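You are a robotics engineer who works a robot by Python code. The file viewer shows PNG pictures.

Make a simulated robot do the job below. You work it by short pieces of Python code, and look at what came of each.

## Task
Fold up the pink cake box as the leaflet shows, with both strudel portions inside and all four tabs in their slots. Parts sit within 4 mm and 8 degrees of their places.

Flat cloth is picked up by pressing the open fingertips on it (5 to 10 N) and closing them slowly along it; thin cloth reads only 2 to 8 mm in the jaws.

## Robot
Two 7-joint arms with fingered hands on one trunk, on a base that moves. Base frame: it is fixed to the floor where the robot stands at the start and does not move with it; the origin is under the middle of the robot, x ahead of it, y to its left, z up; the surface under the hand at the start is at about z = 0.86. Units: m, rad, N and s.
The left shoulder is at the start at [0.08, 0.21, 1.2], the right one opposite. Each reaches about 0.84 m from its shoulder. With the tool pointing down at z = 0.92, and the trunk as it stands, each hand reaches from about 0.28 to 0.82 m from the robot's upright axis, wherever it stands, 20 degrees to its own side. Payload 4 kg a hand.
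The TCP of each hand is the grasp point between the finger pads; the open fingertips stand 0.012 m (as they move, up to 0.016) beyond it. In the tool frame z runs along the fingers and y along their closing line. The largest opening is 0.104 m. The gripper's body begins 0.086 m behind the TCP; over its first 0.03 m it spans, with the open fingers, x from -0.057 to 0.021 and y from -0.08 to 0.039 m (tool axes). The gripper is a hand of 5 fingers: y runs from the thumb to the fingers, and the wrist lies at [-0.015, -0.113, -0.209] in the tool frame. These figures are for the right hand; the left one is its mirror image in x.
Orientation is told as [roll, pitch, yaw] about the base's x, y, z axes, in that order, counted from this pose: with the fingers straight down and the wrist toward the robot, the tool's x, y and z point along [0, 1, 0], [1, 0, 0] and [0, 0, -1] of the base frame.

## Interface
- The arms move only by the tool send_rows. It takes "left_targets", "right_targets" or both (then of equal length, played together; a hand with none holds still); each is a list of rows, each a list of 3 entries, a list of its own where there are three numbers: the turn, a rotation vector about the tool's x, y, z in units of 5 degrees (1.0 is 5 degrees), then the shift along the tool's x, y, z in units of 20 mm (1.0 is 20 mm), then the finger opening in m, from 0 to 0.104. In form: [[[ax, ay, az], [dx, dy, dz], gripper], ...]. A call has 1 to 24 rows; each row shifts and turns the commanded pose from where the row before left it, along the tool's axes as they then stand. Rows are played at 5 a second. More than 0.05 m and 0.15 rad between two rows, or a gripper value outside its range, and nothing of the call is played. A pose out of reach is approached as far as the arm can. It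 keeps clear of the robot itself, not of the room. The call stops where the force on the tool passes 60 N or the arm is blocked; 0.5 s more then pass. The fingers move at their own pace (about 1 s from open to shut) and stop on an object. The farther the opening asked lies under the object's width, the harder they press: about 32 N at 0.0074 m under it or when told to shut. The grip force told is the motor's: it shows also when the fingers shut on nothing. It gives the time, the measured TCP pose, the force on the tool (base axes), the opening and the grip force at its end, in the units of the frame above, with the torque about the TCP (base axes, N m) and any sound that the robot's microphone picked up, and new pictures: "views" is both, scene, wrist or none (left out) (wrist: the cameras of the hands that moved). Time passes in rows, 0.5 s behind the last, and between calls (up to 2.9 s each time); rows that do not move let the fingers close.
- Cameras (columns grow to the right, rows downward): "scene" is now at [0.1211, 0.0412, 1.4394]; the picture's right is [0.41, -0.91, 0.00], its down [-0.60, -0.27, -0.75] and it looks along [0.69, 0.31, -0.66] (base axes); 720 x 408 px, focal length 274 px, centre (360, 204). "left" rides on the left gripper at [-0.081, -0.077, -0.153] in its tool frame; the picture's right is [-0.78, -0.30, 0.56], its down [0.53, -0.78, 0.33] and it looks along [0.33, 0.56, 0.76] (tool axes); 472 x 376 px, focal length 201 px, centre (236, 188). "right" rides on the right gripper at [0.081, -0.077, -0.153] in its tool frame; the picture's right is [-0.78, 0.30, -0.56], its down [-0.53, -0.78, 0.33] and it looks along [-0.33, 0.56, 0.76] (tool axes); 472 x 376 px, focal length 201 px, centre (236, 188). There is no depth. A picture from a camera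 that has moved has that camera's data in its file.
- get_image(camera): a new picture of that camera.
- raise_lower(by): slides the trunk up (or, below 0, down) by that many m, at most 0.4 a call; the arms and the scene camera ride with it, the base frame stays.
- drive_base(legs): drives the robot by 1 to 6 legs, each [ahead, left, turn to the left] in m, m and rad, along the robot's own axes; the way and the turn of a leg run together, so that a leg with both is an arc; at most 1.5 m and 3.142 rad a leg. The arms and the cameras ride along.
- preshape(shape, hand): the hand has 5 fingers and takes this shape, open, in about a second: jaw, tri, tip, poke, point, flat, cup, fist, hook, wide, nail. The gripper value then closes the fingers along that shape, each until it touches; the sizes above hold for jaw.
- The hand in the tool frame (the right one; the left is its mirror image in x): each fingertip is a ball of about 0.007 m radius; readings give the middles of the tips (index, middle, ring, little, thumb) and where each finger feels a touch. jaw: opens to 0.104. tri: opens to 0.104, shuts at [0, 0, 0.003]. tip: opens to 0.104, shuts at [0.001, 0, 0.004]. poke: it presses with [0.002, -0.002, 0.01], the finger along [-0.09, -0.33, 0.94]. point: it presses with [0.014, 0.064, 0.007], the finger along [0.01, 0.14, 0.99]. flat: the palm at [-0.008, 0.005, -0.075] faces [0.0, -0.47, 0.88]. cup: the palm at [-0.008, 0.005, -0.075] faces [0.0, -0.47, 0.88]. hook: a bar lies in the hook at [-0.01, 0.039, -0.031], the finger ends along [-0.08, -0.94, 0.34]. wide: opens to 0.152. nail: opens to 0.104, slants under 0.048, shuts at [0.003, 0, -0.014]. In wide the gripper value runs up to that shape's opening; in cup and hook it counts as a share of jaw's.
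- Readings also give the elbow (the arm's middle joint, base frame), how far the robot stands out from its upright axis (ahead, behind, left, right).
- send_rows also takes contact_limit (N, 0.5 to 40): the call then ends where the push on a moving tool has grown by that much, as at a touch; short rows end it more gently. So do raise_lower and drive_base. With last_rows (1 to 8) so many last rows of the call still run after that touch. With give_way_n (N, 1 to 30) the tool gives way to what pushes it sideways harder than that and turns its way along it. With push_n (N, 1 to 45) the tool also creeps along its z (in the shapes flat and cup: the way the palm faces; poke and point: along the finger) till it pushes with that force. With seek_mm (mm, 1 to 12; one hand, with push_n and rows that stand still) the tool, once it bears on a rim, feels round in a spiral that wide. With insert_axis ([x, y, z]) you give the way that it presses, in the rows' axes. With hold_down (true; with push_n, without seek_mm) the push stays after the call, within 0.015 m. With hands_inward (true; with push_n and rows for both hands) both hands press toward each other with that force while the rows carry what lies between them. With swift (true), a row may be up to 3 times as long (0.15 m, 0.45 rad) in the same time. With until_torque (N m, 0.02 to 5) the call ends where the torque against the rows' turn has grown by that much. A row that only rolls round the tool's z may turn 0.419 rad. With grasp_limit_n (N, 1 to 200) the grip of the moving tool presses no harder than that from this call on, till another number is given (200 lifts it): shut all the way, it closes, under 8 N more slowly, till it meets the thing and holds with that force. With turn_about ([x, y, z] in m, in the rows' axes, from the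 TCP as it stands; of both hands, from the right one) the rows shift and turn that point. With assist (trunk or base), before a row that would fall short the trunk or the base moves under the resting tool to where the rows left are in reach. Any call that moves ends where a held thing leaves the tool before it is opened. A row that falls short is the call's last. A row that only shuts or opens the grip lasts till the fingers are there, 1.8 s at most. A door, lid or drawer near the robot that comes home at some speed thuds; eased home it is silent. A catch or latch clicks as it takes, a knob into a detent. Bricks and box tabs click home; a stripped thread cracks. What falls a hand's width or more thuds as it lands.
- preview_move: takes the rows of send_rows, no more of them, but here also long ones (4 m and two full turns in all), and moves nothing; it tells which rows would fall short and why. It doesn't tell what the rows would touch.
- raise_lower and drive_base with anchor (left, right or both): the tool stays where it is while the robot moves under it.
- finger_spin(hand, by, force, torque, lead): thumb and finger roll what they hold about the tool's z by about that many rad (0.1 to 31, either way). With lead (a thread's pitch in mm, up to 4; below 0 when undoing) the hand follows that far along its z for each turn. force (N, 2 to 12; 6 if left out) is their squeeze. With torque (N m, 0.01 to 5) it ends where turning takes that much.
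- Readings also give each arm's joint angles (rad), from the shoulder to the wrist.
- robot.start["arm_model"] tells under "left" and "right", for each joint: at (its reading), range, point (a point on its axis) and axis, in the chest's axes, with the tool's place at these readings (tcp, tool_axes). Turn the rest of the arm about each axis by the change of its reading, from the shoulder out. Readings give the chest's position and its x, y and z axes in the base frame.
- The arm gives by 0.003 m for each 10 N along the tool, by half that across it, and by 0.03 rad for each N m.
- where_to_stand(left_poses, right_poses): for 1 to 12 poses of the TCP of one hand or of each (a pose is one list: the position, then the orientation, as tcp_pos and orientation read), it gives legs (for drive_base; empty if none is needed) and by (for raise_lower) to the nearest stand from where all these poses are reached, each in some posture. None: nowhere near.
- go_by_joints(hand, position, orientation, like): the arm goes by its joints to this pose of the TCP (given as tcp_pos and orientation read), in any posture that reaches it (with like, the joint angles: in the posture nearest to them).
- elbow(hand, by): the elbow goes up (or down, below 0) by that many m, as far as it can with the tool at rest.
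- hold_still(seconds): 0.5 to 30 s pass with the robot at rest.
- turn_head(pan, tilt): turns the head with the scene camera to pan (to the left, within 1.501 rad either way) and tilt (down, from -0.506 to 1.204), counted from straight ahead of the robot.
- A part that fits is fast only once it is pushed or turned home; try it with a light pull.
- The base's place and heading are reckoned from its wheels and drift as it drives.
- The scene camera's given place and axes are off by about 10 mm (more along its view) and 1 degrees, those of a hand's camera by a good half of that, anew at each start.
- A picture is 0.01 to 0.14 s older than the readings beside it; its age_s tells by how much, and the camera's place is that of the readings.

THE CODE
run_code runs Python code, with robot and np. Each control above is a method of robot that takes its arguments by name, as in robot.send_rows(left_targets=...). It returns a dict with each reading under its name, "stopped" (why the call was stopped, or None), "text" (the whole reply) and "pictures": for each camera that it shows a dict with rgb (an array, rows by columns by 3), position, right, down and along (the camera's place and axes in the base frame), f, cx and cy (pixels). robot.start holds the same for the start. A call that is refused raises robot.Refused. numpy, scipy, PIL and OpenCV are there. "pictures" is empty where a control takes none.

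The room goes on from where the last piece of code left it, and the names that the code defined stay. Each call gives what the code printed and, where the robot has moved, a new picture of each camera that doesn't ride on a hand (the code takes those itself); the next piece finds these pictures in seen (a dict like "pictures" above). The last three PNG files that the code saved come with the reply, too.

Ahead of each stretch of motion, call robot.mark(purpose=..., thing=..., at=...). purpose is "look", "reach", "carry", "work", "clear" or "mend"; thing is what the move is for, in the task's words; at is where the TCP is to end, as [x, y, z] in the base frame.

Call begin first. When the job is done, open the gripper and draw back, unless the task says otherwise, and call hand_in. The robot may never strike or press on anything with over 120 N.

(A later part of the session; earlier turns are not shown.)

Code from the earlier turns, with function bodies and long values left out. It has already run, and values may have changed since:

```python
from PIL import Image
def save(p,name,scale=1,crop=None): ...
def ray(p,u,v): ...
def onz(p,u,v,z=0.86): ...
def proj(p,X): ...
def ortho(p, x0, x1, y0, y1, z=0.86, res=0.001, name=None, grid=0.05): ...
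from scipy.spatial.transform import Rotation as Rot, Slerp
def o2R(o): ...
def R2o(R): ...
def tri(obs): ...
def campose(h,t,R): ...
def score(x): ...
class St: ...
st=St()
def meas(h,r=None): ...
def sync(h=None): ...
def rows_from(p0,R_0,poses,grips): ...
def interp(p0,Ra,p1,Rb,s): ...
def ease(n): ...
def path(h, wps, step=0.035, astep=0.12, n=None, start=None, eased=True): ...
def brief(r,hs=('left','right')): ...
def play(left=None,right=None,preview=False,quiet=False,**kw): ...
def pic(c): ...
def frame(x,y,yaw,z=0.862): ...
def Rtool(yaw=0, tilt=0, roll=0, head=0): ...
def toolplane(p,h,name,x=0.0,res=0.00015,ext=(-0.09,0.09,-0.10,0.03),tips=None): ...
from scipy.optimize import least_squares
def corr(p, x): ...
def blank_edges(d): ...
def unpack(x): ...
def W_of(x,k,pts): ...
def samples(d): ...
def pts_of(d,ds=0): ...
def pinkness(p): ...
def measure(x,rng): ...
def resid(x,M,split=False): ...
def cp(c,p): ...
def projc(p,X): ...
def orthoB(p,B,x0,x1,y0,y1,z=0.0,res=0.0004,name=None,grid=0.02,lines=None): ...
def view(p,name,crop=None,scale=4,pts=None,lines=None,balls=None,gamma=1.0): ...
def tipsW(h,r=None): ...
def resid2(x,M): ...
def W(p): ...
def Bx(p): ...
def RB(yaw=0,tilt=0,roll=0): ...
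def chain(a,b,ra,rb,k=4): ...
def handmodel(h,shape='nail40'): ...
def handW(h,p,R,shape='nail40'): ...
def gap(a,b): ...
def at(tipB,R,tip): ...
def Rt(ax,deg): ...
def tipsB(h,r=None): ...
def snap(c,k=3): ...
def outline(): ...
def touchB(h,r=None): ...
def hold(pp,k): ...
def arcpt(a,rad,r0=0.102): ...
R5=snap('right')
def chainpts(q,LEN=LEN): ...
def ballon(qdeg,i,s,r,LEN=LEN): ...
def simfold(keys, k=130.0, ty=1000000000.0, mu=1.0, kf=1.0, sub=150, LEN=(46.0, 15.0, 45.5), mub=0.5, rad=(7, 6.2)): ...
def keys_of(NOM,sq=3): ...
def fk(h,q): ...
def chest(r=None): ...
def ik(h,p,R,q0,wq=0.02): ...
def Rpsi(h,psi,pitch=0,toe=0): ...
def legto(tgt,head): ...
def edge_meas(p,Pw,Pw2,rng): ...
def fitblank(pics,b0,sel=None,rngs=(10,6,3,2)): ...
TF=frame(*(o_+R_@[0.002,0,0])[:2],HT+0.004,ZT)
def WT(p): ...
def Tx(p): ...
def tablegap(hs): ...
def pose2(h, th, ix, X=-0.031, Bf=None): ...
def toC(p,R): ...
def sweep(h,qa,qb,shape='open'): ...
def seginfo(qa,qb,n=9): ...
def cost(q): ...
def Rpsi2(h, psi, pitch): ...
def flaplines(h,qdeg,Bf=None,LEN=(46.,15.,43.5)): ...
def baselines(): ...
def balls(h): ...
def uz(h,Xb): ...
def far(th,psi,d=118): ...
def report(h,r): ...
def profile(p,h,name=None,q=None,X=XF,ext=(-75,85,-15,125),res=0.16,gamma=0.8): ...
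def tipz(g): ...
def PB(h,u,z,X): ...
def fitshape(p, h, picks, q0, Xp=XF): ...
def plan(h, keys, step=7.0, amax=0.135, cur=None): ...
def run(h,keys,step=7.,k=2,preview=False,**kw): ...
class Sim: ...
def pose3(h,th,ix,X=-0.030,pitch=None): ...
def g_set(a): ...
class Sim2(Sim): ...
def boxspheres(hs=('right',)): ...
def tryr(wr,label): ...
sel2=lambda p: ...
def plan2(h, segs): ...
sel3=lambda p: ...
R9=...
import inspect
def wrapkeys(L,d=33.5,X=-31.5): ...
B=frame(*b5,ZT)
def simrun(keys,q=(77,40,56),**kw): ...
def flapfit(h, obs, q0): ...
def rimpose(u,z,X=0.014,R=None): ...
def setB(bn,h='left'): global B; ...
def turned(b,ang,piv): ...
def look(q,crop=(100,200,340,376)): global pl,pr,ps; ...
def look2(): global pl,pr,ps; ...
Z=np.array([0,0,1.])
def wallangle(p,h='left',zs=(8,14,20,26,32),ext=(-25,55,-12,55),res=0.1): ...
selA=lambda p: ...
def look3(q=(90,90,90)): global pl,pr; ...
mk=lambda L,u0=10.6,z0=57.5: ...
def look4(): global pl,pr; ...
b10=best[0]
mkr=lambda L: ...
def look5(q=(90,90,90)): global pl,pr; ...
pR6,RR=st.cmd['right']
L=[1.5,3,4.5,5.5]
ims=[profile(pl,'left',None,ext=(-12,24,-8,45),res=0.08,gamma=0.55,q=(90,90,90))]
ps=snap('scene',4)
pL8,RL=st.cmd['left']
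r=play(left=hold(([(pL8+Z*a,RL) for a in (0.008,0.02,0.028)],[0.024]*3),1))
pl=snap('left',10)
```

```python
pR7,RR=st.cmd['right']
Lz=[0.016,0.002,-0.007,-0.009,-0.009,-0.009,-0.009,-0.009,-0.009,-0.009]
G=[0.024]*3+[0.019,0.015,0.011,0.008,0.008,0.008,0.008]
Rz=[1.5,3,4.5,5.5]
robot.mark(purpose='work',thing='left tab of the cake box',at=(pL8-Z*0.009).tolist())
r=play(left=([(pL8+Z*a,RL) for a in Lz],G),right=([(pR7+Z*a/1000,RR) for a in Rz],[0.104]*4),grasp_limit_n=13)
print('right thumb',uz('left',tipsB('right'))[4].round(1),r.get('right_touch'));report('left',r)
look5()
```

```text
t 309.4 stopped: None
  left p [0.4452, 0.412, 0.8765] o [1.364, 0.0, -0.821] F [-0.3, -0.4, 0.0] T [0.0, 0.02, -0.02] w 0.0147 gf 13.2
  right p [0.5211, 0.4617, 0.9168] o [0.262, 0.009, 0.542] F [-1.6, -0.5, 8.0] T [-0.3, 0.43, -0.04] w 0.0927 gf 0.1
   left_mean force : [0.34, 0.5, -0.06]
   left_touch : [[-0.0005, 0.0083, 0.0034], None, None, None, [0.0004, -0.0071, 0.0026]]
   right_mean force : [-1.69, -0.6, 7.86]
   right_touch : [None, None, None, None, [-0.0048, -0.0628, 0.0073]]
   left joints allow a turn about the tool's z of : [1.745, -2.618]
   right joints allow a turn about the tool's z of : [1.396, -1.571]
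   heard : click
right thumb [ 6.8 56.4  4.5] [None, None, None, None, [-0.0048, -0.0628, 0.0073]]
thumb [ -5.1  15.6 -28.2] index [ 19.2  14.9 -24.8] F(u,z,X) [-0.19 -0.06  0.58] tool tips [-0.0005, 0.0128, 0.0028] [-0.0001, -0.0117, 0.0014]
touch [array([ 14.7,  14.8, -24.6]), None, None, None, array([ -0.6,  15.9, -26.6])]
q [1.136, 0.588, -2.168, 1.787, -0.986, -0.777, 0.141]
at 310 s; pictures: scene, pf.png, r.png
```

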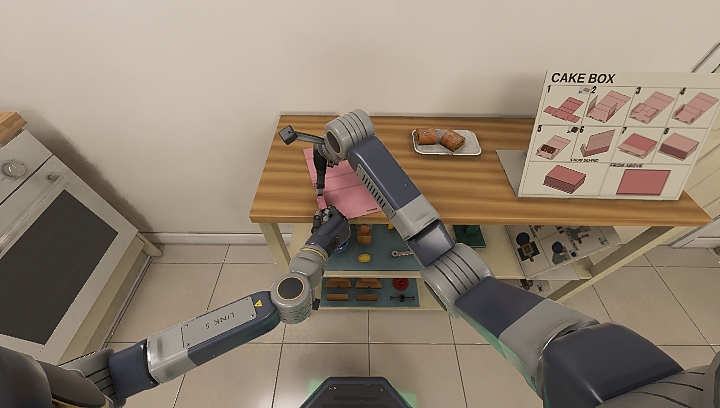

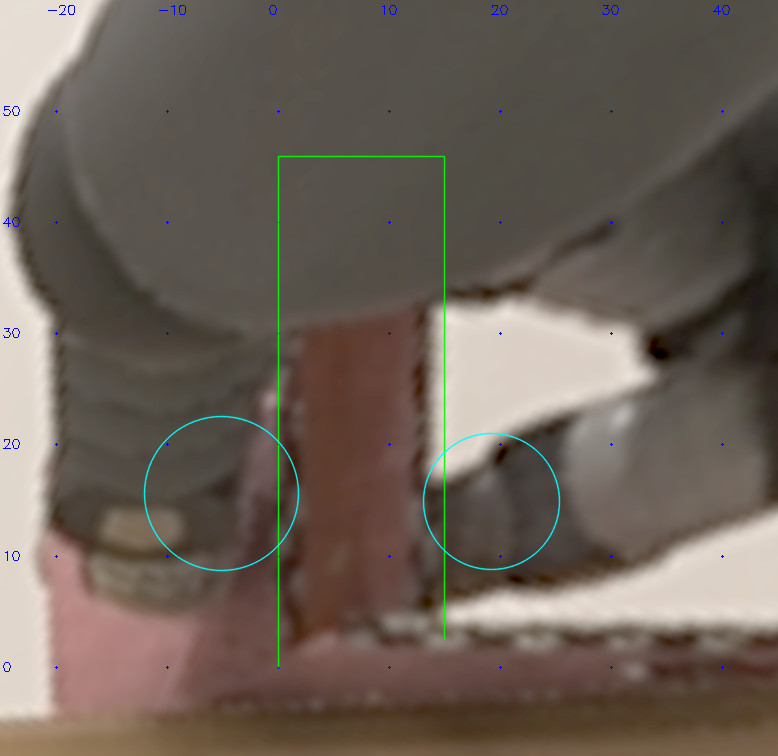

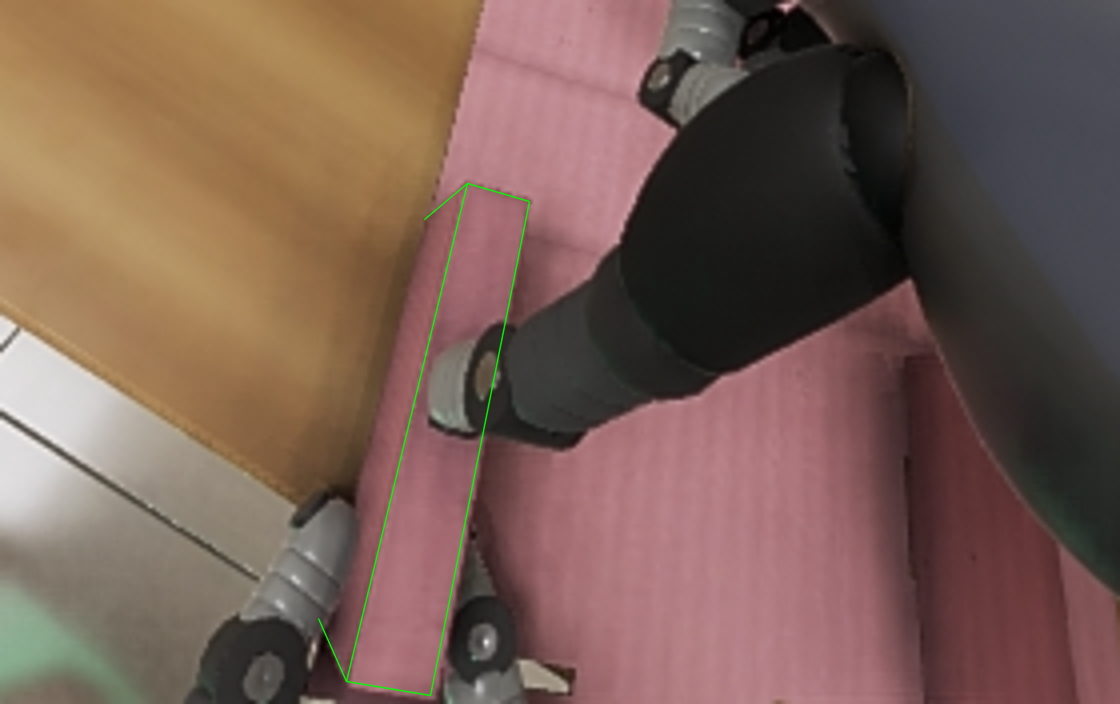

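```python
pL9,RL=st.cmd['left'];pR8,RR=st.cmd['right']
robot.mark(purpose='work',thing='left tab of the cake box',at=(pR8-Z*0.002).tolist())
r=play(left=([(pL9,RL)]*4,[0.008]*4),right=([(pR8-Z*0.002,RR)]*4,[0.104]*4),grasp_limit_n=4);report('left',r)
pl=snap('left',3);profile(pl,'left','pf.png',ext=(-25,45,-8,60),res=0.09,gamma=0.55,q=(90,90,90))
sync('left');pL9,RL=st.cmd['left']
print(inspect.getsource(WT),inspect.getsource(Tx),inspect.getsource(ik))
RT=TF[1] if isinstance(TF,tuple) else None;print(TF)
# plan only: right staging pose and left turn
Rs=RT@Rtool(3,5,5);pS=WT([0.283-0.092-0.03,-0.21,0.115])
ppR=path('right',[(pR8+Z*0.05-B[1][:,1]*0.01,RR,None),(WT([0.10,-0.02,0.135]),None,None),(pS,Rs,None)],step=0.035)
play(right=ppR,preview=True)
dy=0.42-b10[2];Rz_=Rot.from_euler('z',dy).as_matrix();c=B[0]
pLt=c+Rz_@(pL9-c)+RT@[0,-0.008,0];ppL=path('left',[(pLt,Rz_@RL,0.008)],n=7)
play(left=ppL,preview=True);print(len(ppR[0]))
```

```text
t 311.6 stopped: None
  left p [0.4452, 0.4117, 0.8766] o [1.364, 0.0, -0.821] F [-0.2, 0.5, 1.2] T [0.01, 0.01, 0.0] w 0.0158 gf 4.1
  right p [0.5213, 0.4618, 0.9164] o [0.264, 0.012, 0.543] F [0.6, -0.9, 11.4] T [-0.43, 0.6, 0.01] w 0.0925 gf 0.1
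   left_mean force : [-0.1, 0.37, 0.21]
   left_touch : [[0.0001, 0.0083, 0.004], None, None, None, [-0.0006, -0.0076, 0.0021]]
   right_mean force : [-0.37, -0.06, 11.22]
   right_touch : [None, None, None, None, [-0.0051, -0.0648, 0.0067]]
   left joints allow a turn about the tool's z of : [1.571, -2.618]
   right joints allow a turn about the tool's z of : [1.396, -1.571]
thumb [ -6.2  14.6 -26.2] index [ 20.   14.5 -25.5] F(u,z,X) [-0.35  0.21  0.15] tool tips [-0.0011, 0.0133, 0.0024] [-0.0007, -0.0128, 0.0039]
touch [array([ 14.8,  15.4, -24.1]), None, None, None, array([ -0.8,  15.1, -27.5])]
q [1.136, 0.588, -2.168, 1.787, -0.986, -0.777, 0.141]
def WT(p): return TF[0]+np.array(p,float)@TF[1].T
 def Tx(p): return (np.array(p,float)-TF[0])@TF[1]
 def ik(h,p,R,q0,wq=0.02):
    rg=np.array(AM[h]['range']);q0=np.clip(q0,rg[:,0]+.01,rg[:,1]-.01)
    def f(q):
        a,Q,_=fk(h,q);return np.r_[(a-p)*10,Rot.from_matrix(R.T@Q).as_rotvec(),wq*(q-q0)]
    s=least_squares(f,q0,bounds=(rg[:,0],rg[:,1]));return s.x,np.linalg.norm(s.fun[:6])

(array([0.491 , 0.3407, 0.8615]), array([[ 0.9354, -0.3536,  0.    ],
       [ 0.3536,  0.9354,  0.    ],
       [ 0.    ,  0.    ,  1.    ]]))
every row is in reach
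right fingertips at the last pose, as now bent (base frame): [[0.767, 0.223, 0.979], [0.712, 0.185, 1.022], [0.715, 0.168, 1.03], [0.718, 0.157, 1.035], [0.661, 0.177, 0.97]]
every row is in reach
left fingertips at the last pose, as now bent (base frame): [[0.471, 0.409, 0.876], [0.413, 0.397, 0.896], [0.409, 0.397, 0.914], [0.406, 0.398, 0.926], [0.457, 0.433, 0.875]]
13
at 312 s; pictures: scene, pf.png
```

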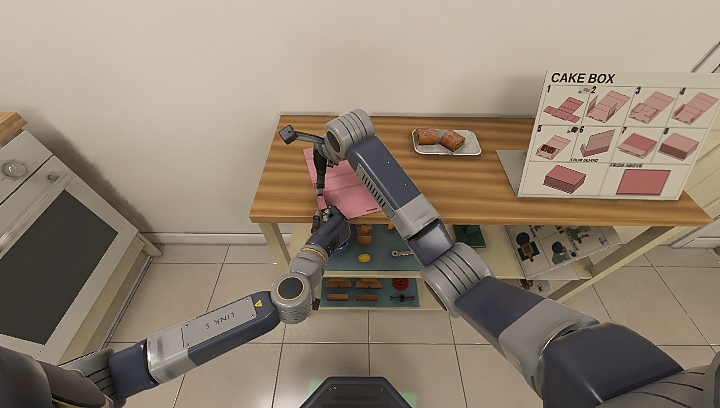

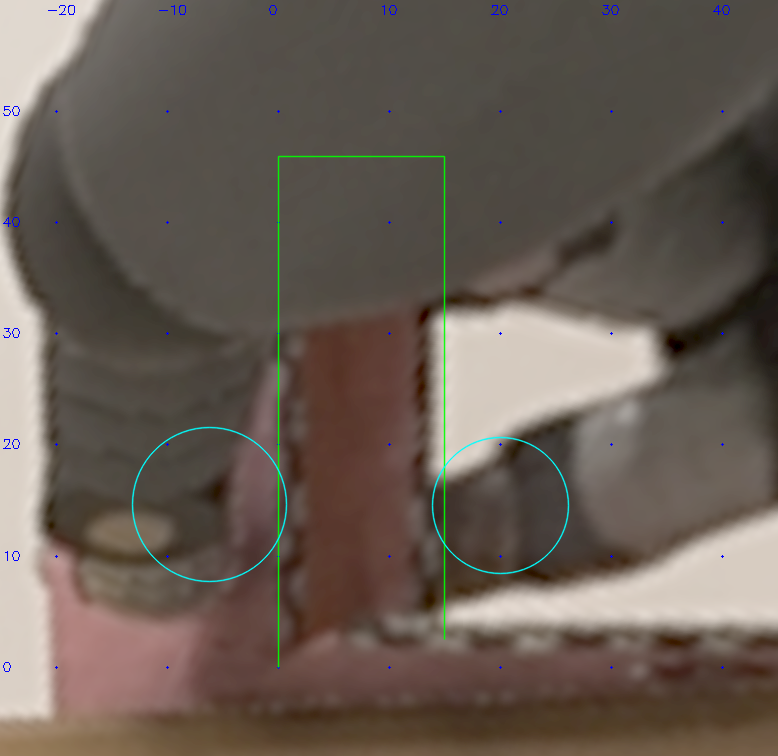

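```python
ppR=path('right',[(st.cmd['right'][0]+Z*0.055-B[1][:,1]*0.008,RR,None),(WT([0.10,-0.02,0.135]),None,None),(pS,Rs,None)],step=0.035)
ppL2=([(pL9,RL)]*4+list(ppL[0]),[0.008]*(4+len(ppL[0])))
robot.mark(purpose='reach',thing='first strudel portion',at=pS.tolist())
r=play(left=ppL2,right=ppR)
ps=snap('scene',4);pr=snap('right',4);S_a,R_a=ps,pr
selB=lambda p:(p[:,0]>0.05)|((p[:,0]<-0.05)&(p[:,1]>-0.08)&(p[:,1]<0.02))
g0=np.r_[(c+RT@[0,-0.008,0])[:2],0.42];b11,n_,e_=fitblank([ps],g0,selB);print(g0,b11,n_,e_);setB(b11)
view(ps,'s.png',(290,110,500,240),6,lines=baselines());view(pr,'r.png',None,2.5)
print(r['robot x, y, heading'],r['stands out'])
```

```text
t 316.0 stopped: None
  left p [0.4615, 0.4194, 0.8759] o [1.359, -0.001, -1.065] F [0.5, -0.3, 0.8] T [0.01, -0.04, 0.02] w 0.0136 gf 4.6
  right p [0.7128, 0.2022, 0.9782] o [0.089, -0.093, 0.408] F [-0.8, -0.8, 0.5] T [0.0, -0.03, -0.01] w 0.0963 gf 0.2
   left_touch : [[-0.0009, 0.0087, 0.0034], None, None, None, [0.0002, -0.0074, 0.0023]]
   left joints allow a turn about the tool's z of : [3.491, 0.0]
   right joints allow a turn about the tool's z of : [1.745, -1.222]
[0.5184 0.3607 0.42  ] [0.5277 0.3674 0.5312] 63 0.2
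[0.0028, 0.1531, 0.369] [0.751, 0.27, 0.489, 0.334]
at 317 s; pictures: scene, s.png, r.png
```

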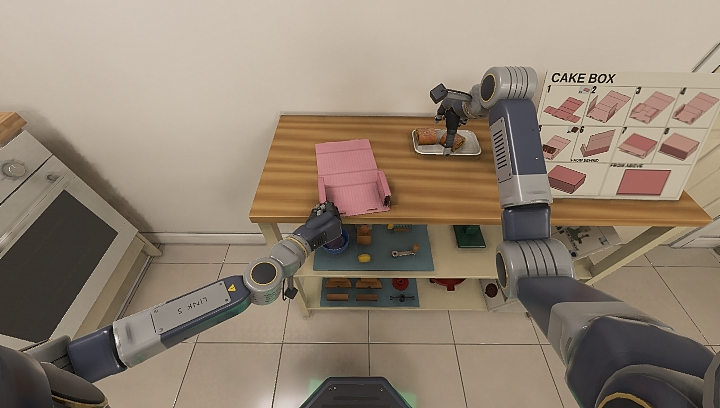

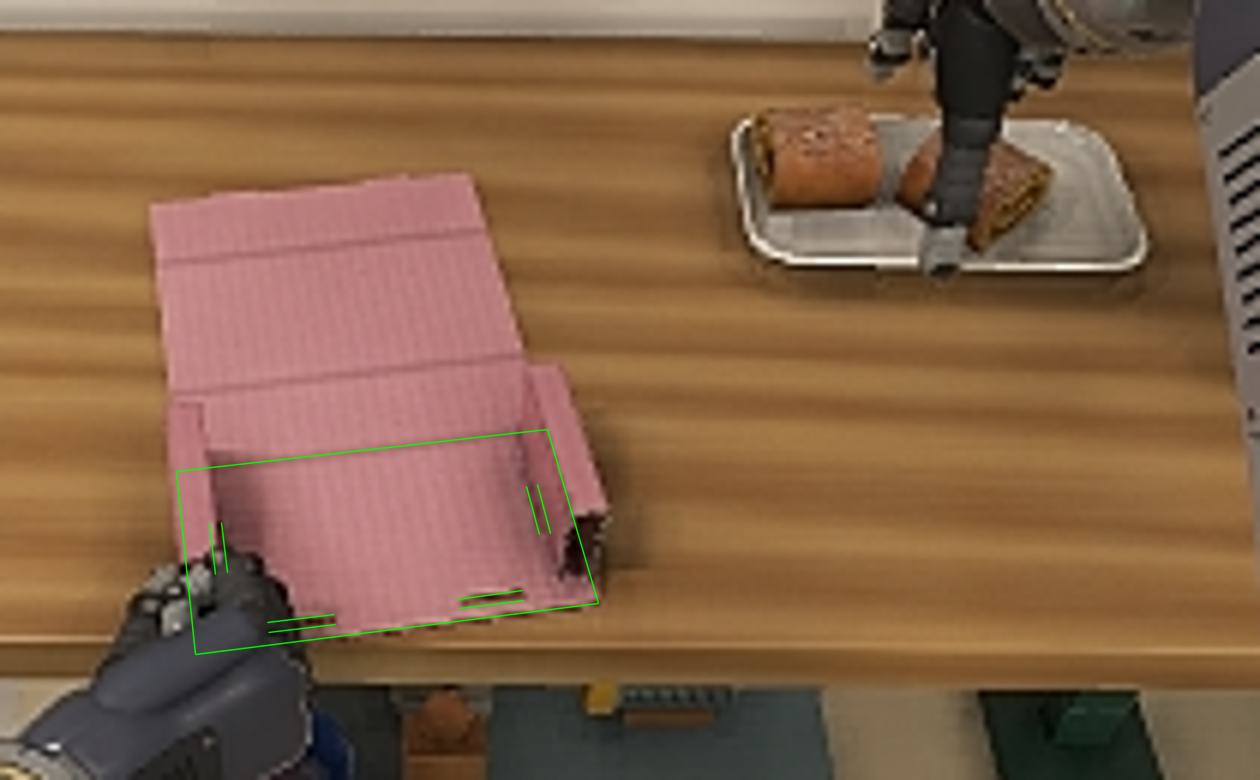

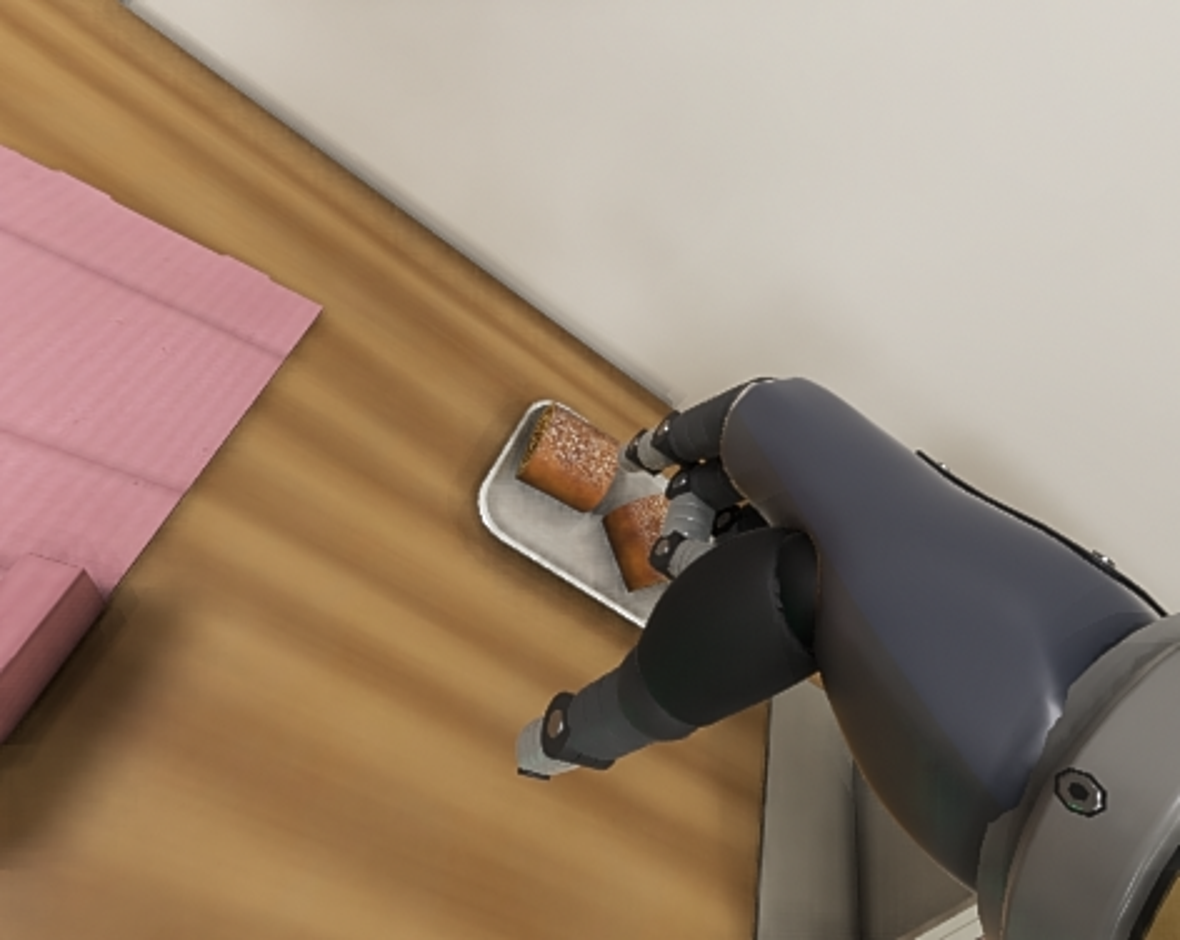

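```python
R_a=snap('right',10);S_a=snap('scene',10)
view(R_a,'r.png',(185,150,285,255),10);view(S_a,'s.png',(405,118,490,162),14)
R_b=R5 if False else None
```

```text
at 321 s; pictures: r.png, s.png
```

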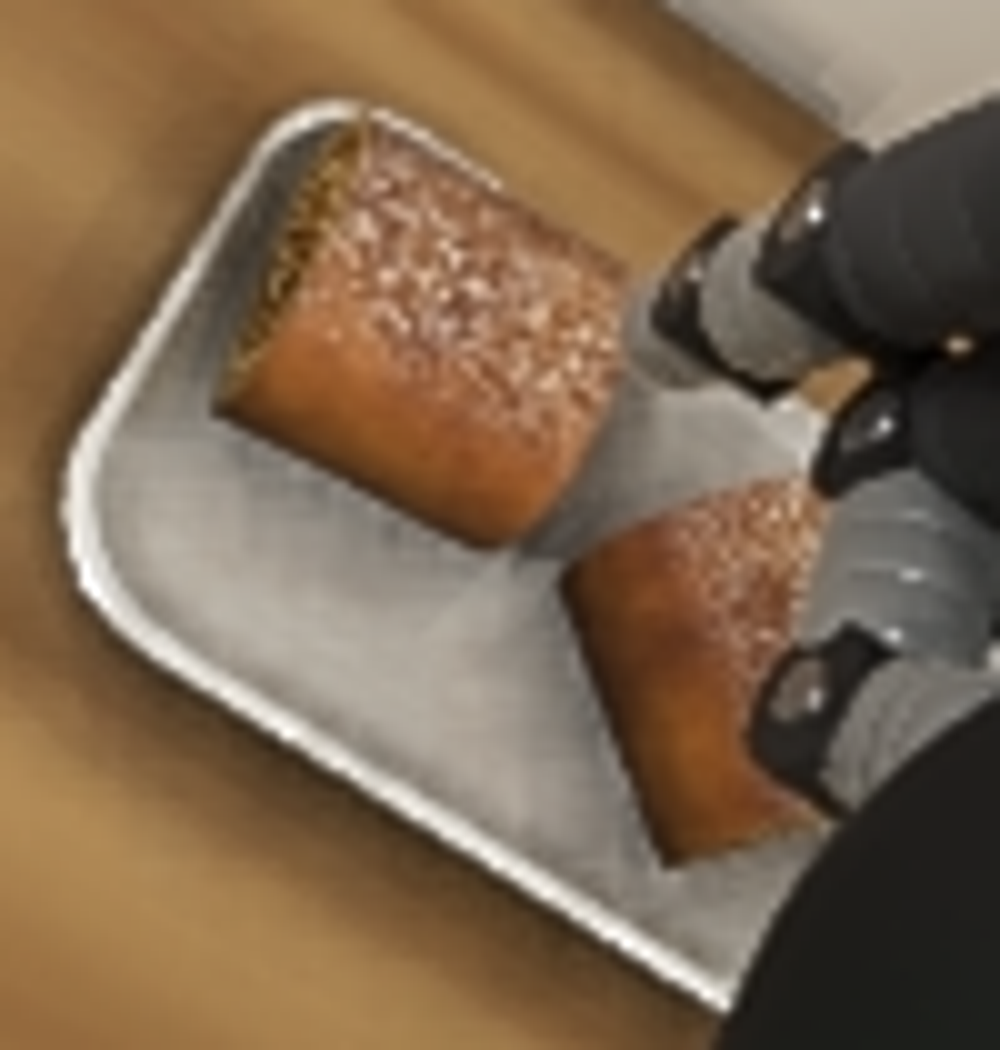

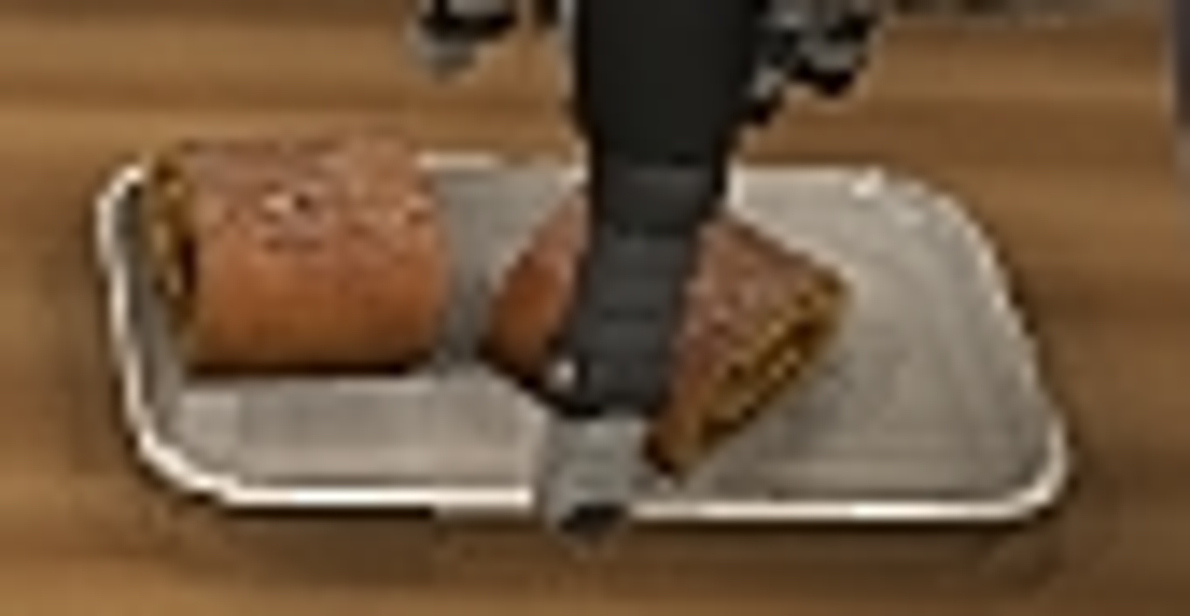

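```python
from scipy.spatial import ConvexHull
def smodel(x,y,yaw,L,Wd,H,z0=0.0015,n=2.5,N=40):
    a=np.linspace(0,2*np.pi,N,endpoint=False);cx=np.sign(np.cos(a))*abs(np.cos(a))**(2/n)*Wd/2;cz=z0+H/2+np.sign(np.sin(a))*abs(np.sin(a))**(2/n)*H/2
    Pm=np.concatenate([np.c_[cx,np.full(N,s*L/2),cz] for s in (1,-1)])
    return WT(Pm@Rot.from_euler('z',yaw).as_matrix().T+[x,y,0])
def hullres(p,Pw,uv):
    h=ConvexHull(proj(p,Pw));return (np.c_[uv,np.ones(len(uv))]@h.equations.T).max(1)
cv=lambda L,o,s:np.array(L,float)/s+o
o1=[(R_a,cv([(215,410),(300,455),(400,510),(490,550),(545,515),(590,440),(620,360),(630,275),(550,225),(450,165),(368,115),(330,160),(290,230),(255,320)],(185,150),10)),
    (S_a,cv([(185,372),(300,372),(405,370),(440,320),(448,260),(430,185),(405,135),(300,145),(165,150),(145,210),(155,285)],(405,118),14))]
o2=[(R_a,cv([(560,580),(610,715),(665,870),(740,850),(815,825),(620,535),(700,505),(770,480)],(185,150),10)),
    (S_a,np.r_[cv([(478,345),(540,388),(670,480),(740,425),(815,355),(852,290),(790,250),(730,210),(530,240),(495,295)],(405,118),14),cv([(570,185),(605,175)],(400,115),12)])]
def f(v):
    return np.concatenate([hullres(p,smodel(*v[0:3],*v[6:9]),uv) for p,uv in o1]+[hullres(p,smodel(*v[3:6],v[9],*v[7:9]),uv) for p,uv in o2])
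s=least_squares(f,[0.283,-0.21,0.1,0.264,-0.288,-0.8,0.052,0.06,0.035,0.052],x_scale=[.001,.001,.02]*2+[.001]*4,diff_step=1e-3);sv=s.x;print(sv.round(4),np.degrees(sv[[2,5]]).round(1),s.fun.std().round(2))
def tmodel(x,y,yaw,a,b_,rc,h):
    t=np.linspace(0,np.pi/2,8);Pm=[]
    for k,(sx,sy) in enumerate(((1,1),(-1,1),(-1,-1),(1,-1))):
        Pm+=[[sx*(a/2-rc)+rc*np.cos(u+k*np.pi/2),sy*(b_/2-rc)+rc*np.sin(u+k*np.pi/2),h] for u in t]
    return WT(np.array(Pm)@Rot.from_euler('z',yaw).as_matrix().T+[x,y,0])
ot=[(R_a,cv([(340,105),(280,135),(200,270),(110,410),(72,500),(100,590),(200,670),(450,830),(715,1000),(440,148),(795,400)],(185,150),10)),
    (S_a,cv([(105,215),(120,320),(150,450),(230,495),(450,498),(800,512),(1000,510),(1060,460),(1020,340),(965,220),(880,180),(760,178),(500,163),(130,178)],(405,118),14))]
s2=least_squares(lambda v:np.concatenate([hullres(p,tmodel(*v),uv) for p,uv in ot]),[0.27,-0.27,0,0.12,0.2,0.025,0.012],x_scale=[.001,.001,.02,.001,.001,.001,.001],diff_step=1e-3);tv=s2.x;print(tv.round(4),s2.fun.std().round(2))
def ringlines(Pw,N):
    return [(Pw[k*N+i],Pw[k*N+(i+1)%N]) for k in range(len(Pw)//N) for i in range(N)]
def slines(): return ringlines(smodel(*sv[0:3],*sv[6:9]),40)+ringlines(smodel(*sv[3:6],sv[9],*sv[7:9]),40)+ringlines(tmodel(*tv),32)
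view(R_a,'r.png',(185,150,285,255),8,lines=slines());view(S_a,'s.png',(405,118,490,162),12,lines=slines())
view(R9,'r9.png',None,2.5,lines=slines())
```

```text
[ 0.2771 -0.2073  0.0936  0.2571 -0.2836 -0.8363  0.0489  0.0562  0.0412
  0.05  ] [  5.4 -47.9] 0.4
[ 0.2629 -0.2684 -0.0301  0.1159  0.197   0.0222  0.0142] 0.19
at 321 s; pictures: r.png, s.png, r9.png
```

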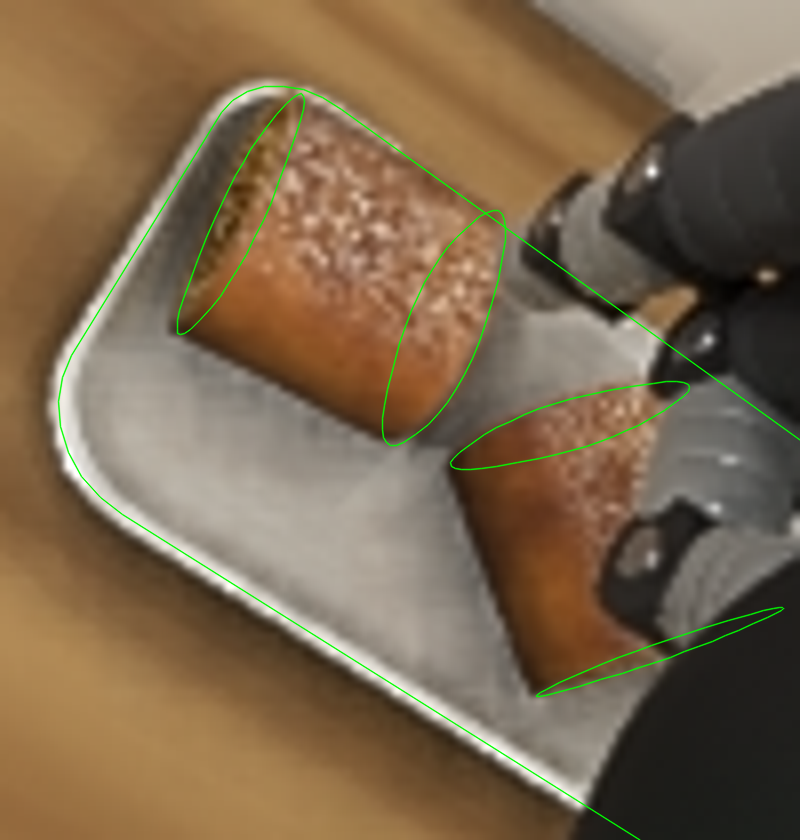

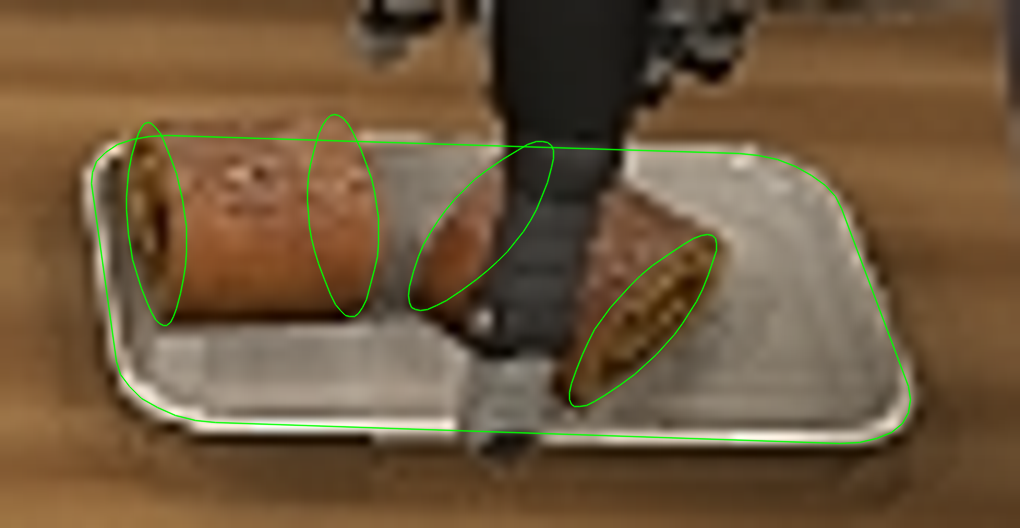

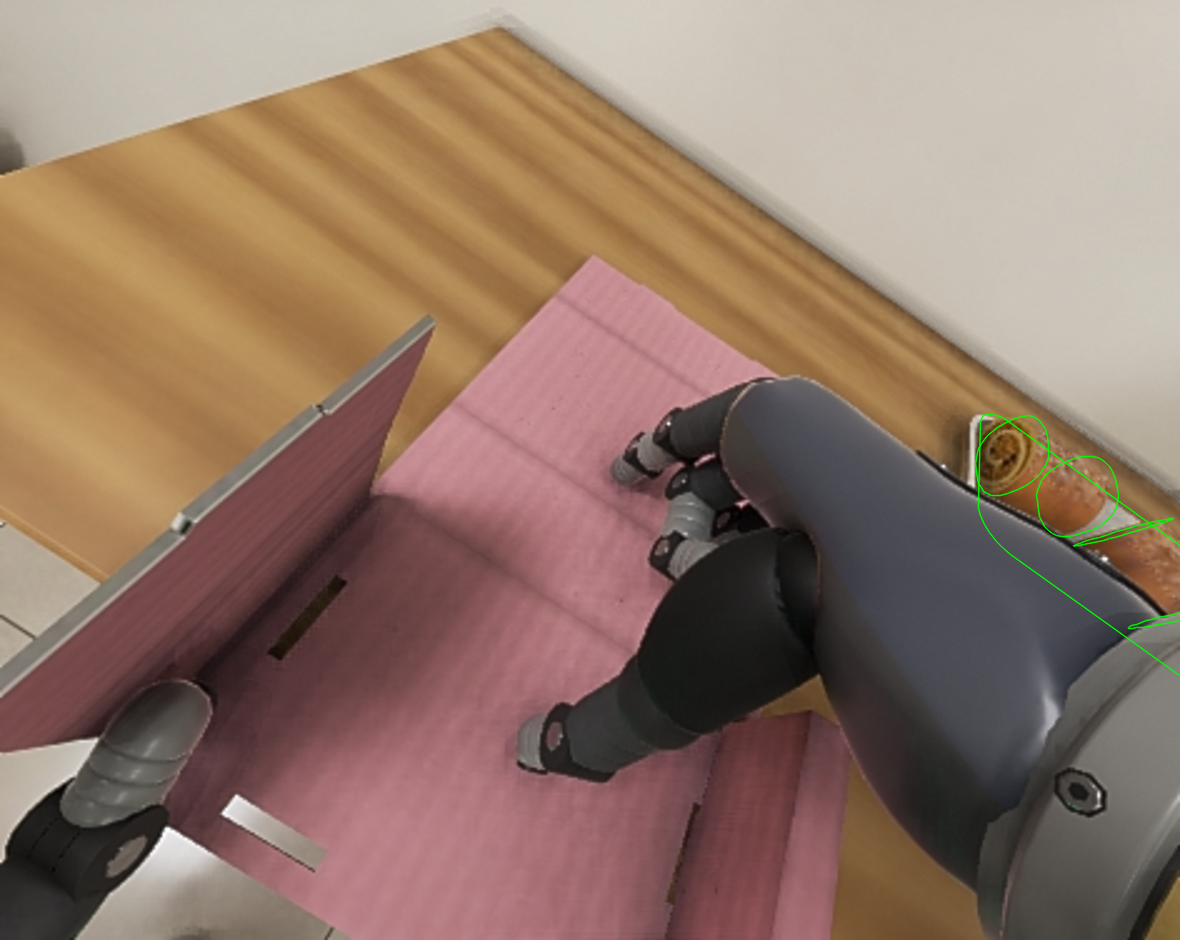

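```python
fw=np.array([np.cos(0.369),np.sin(0.369),0])
robot.mark(purpose='carry',thing='cake box',at=(meas('left')[0]+0.085*fw).tolist())
r=robot.drive_base(legs=[[0.085,0,0]]);st.r=r;brief(r);sync();print(r['robot x, y, heading'])
ps=snap('scene',6);pr=snap('right',6)
best=None
for yw in (0.33,0.40,0.47,0.53):
    g0=turned(np.r_[b11[:2]+0.085*fw[:2],b11[2]],yw-b11[2],[-0.026,0.078]);o=fitblank([ps],g0,selB);print(g0,o)
    if best is None or o[1]/(o[2]+0.1)>best[1]/(best[2]+0.1): best=o
b12=best[0];setB(b12);print(Tx(B[0]))
view(ps,'s.png',(280,110,520,260),5,lines=baselines()+slines());view(pr,'r.png',None,2.5,lines=slines())
```

```text
t 322.4 stopped: None
  left p [0.5385, 0.451, 0.8763] o [1.359, -0.002, -1.061] F [-0.2, -1.2, 1.8] T [0.01, -0.02, 0.0] w 0.0111 gf 4.0
  right p [0.7914, 0.234, 0.9774] o [0.089, -0.093, 0.41] F [-0.2, -0.3, -0.2] T [-0.04, 0.0, -0.01] w 0.0963 gf 0.0
   left_touch : [[-0.0013, 0.008, 0.0044], None, None, None, [-0.0014, -0.0071, 0.0031]]
[0.0776, 0.1806, 0.364]
[0.5949 0.3867 0.33  ] (array([0.5995, 0.3952, 0.5002]), 64, 0.34)
[0.5993 0.3904 0.4   ] (array([0.5995, 0.3952, 0.5002]), 64, 0.34)
[0.6035 0.3943 0.47  ] (array([0.5995, 0.3952, 0.5002]), 64, 0.34)
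[0.6069 0.398  0.53  ] (array([0.5995, 0.3952, 0.5002]), 64, 0.34)
[0.1207 0.0126 0.    ]
at 323 s; pictures: scene, s.png, r.png
```

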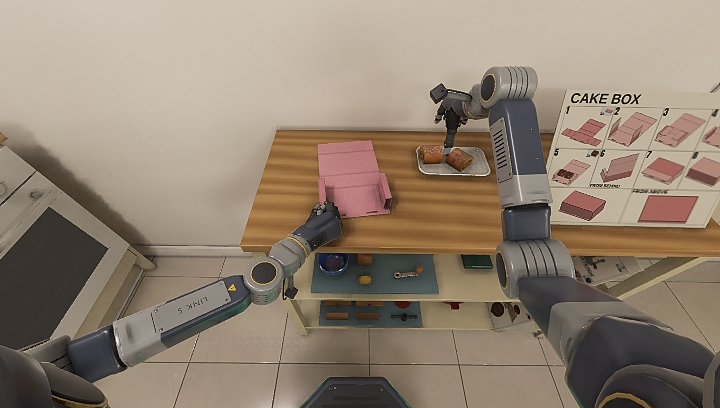

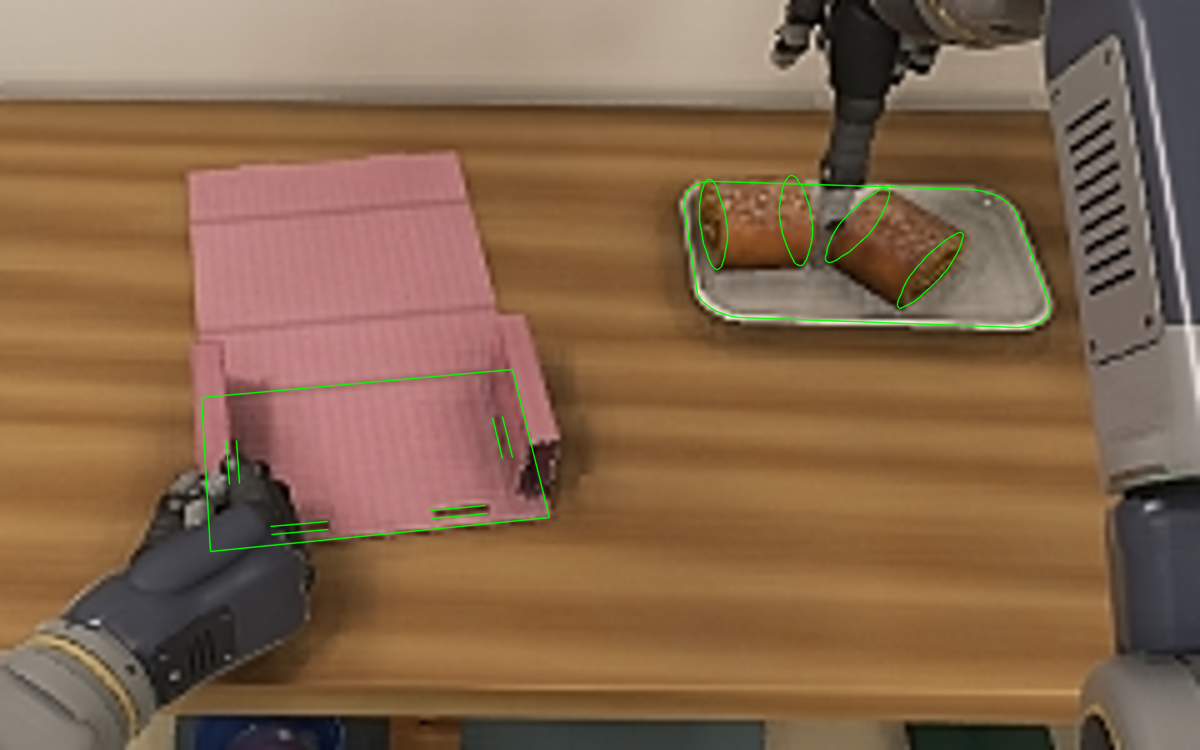

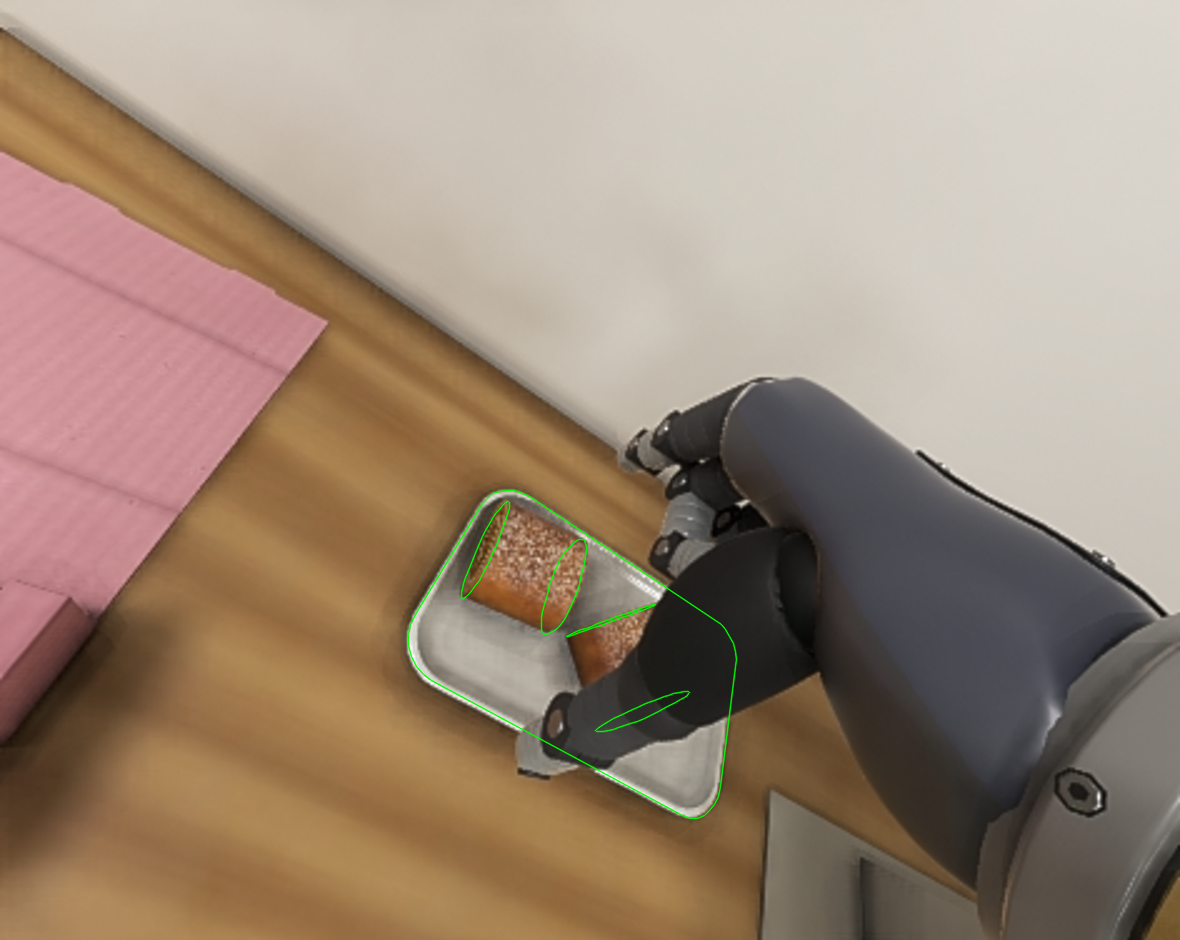

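```python
pL,RL=st.cmd['left'];Xb=B[1][:,0];Yb=B[1][:,1];hz=RL[:,2].copy();hz[2]=0;hz/=np.linalg.norm(hz)
pp=([(pL+Z*0.001,RL),(pL-Xb*0.006+Z*0.004,RL),(pL-Xb*0.022+Z*0.014,RL),(pL-Xb*0.036+Z*0.028,RL),(pL-Xb*0.040+Z*0.036+Yb*0.006,RL)],[0.03]*5)
robot.mark(purpose='clear',thing='left wall of the cake box',at=pp[0][-1][0].tolist())
r=play(left=pp,grasp_limit_n=200)
pl=snap('left',6)
robot.mark(purpose='reach',thing='first strudel portion',at=WT([sv[0],sv[1],0.026]).tolist())
r=robot.preshape(shape='tri',hand='right');st.r=r;print(r['right_fingertips'],r['right_width']);st.grip['right']=0.104
ps=snap('scene',6);pr=snap('right',6)
b13,n_,e_=fitblank([ps],b12,lambda p:(p[:,0]>0.05)|(p[:,0]<-0.05));print(b12,b13,n_,e_);setB(b13)
Image.fromarray(np.hstack([profile(pl,'left',None,ext=(-15,35,-8,58),res=0.09,gamma=0.55,q=(90,90,90)),profile(pl,'right',None,ext=(-15,35,-8,58),res=0.09,gamma=0.55,q=(90,90,90))])).save('pf.png')
view(ps,'s.png',(300,130,410,235),9,lines=baselines());view(pr,'r.png',(150,130,330,330),5,lines=slines())
```

```text
t 325.2 stopped: None
  left p [0.5006, 0.4373, 0.9113] o [1.36, 0.0, -1.062] F [-0.2, 0.5, -0.5] T [0.01, -0.01, 0.0] w 0.0269 gf 0.1
   left joints allow a turn about the tool's z of : [3.316, -0.175]
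[[0.0095, 0.0574, 0.003], [-0.0084, 0.056, 0.0045], [-0.0248, -0.0069, -0.0564], [-0.0355, -0.0081, -0.0615], [0.0001, -0.0606, 0.0008]] 0.0968
[0.5995 0.3952 0.5002] [0.5944 0.3923 0.5207] 65 0.29
at 328 s; pictures: scene, pf.png, s.png, r.png
```

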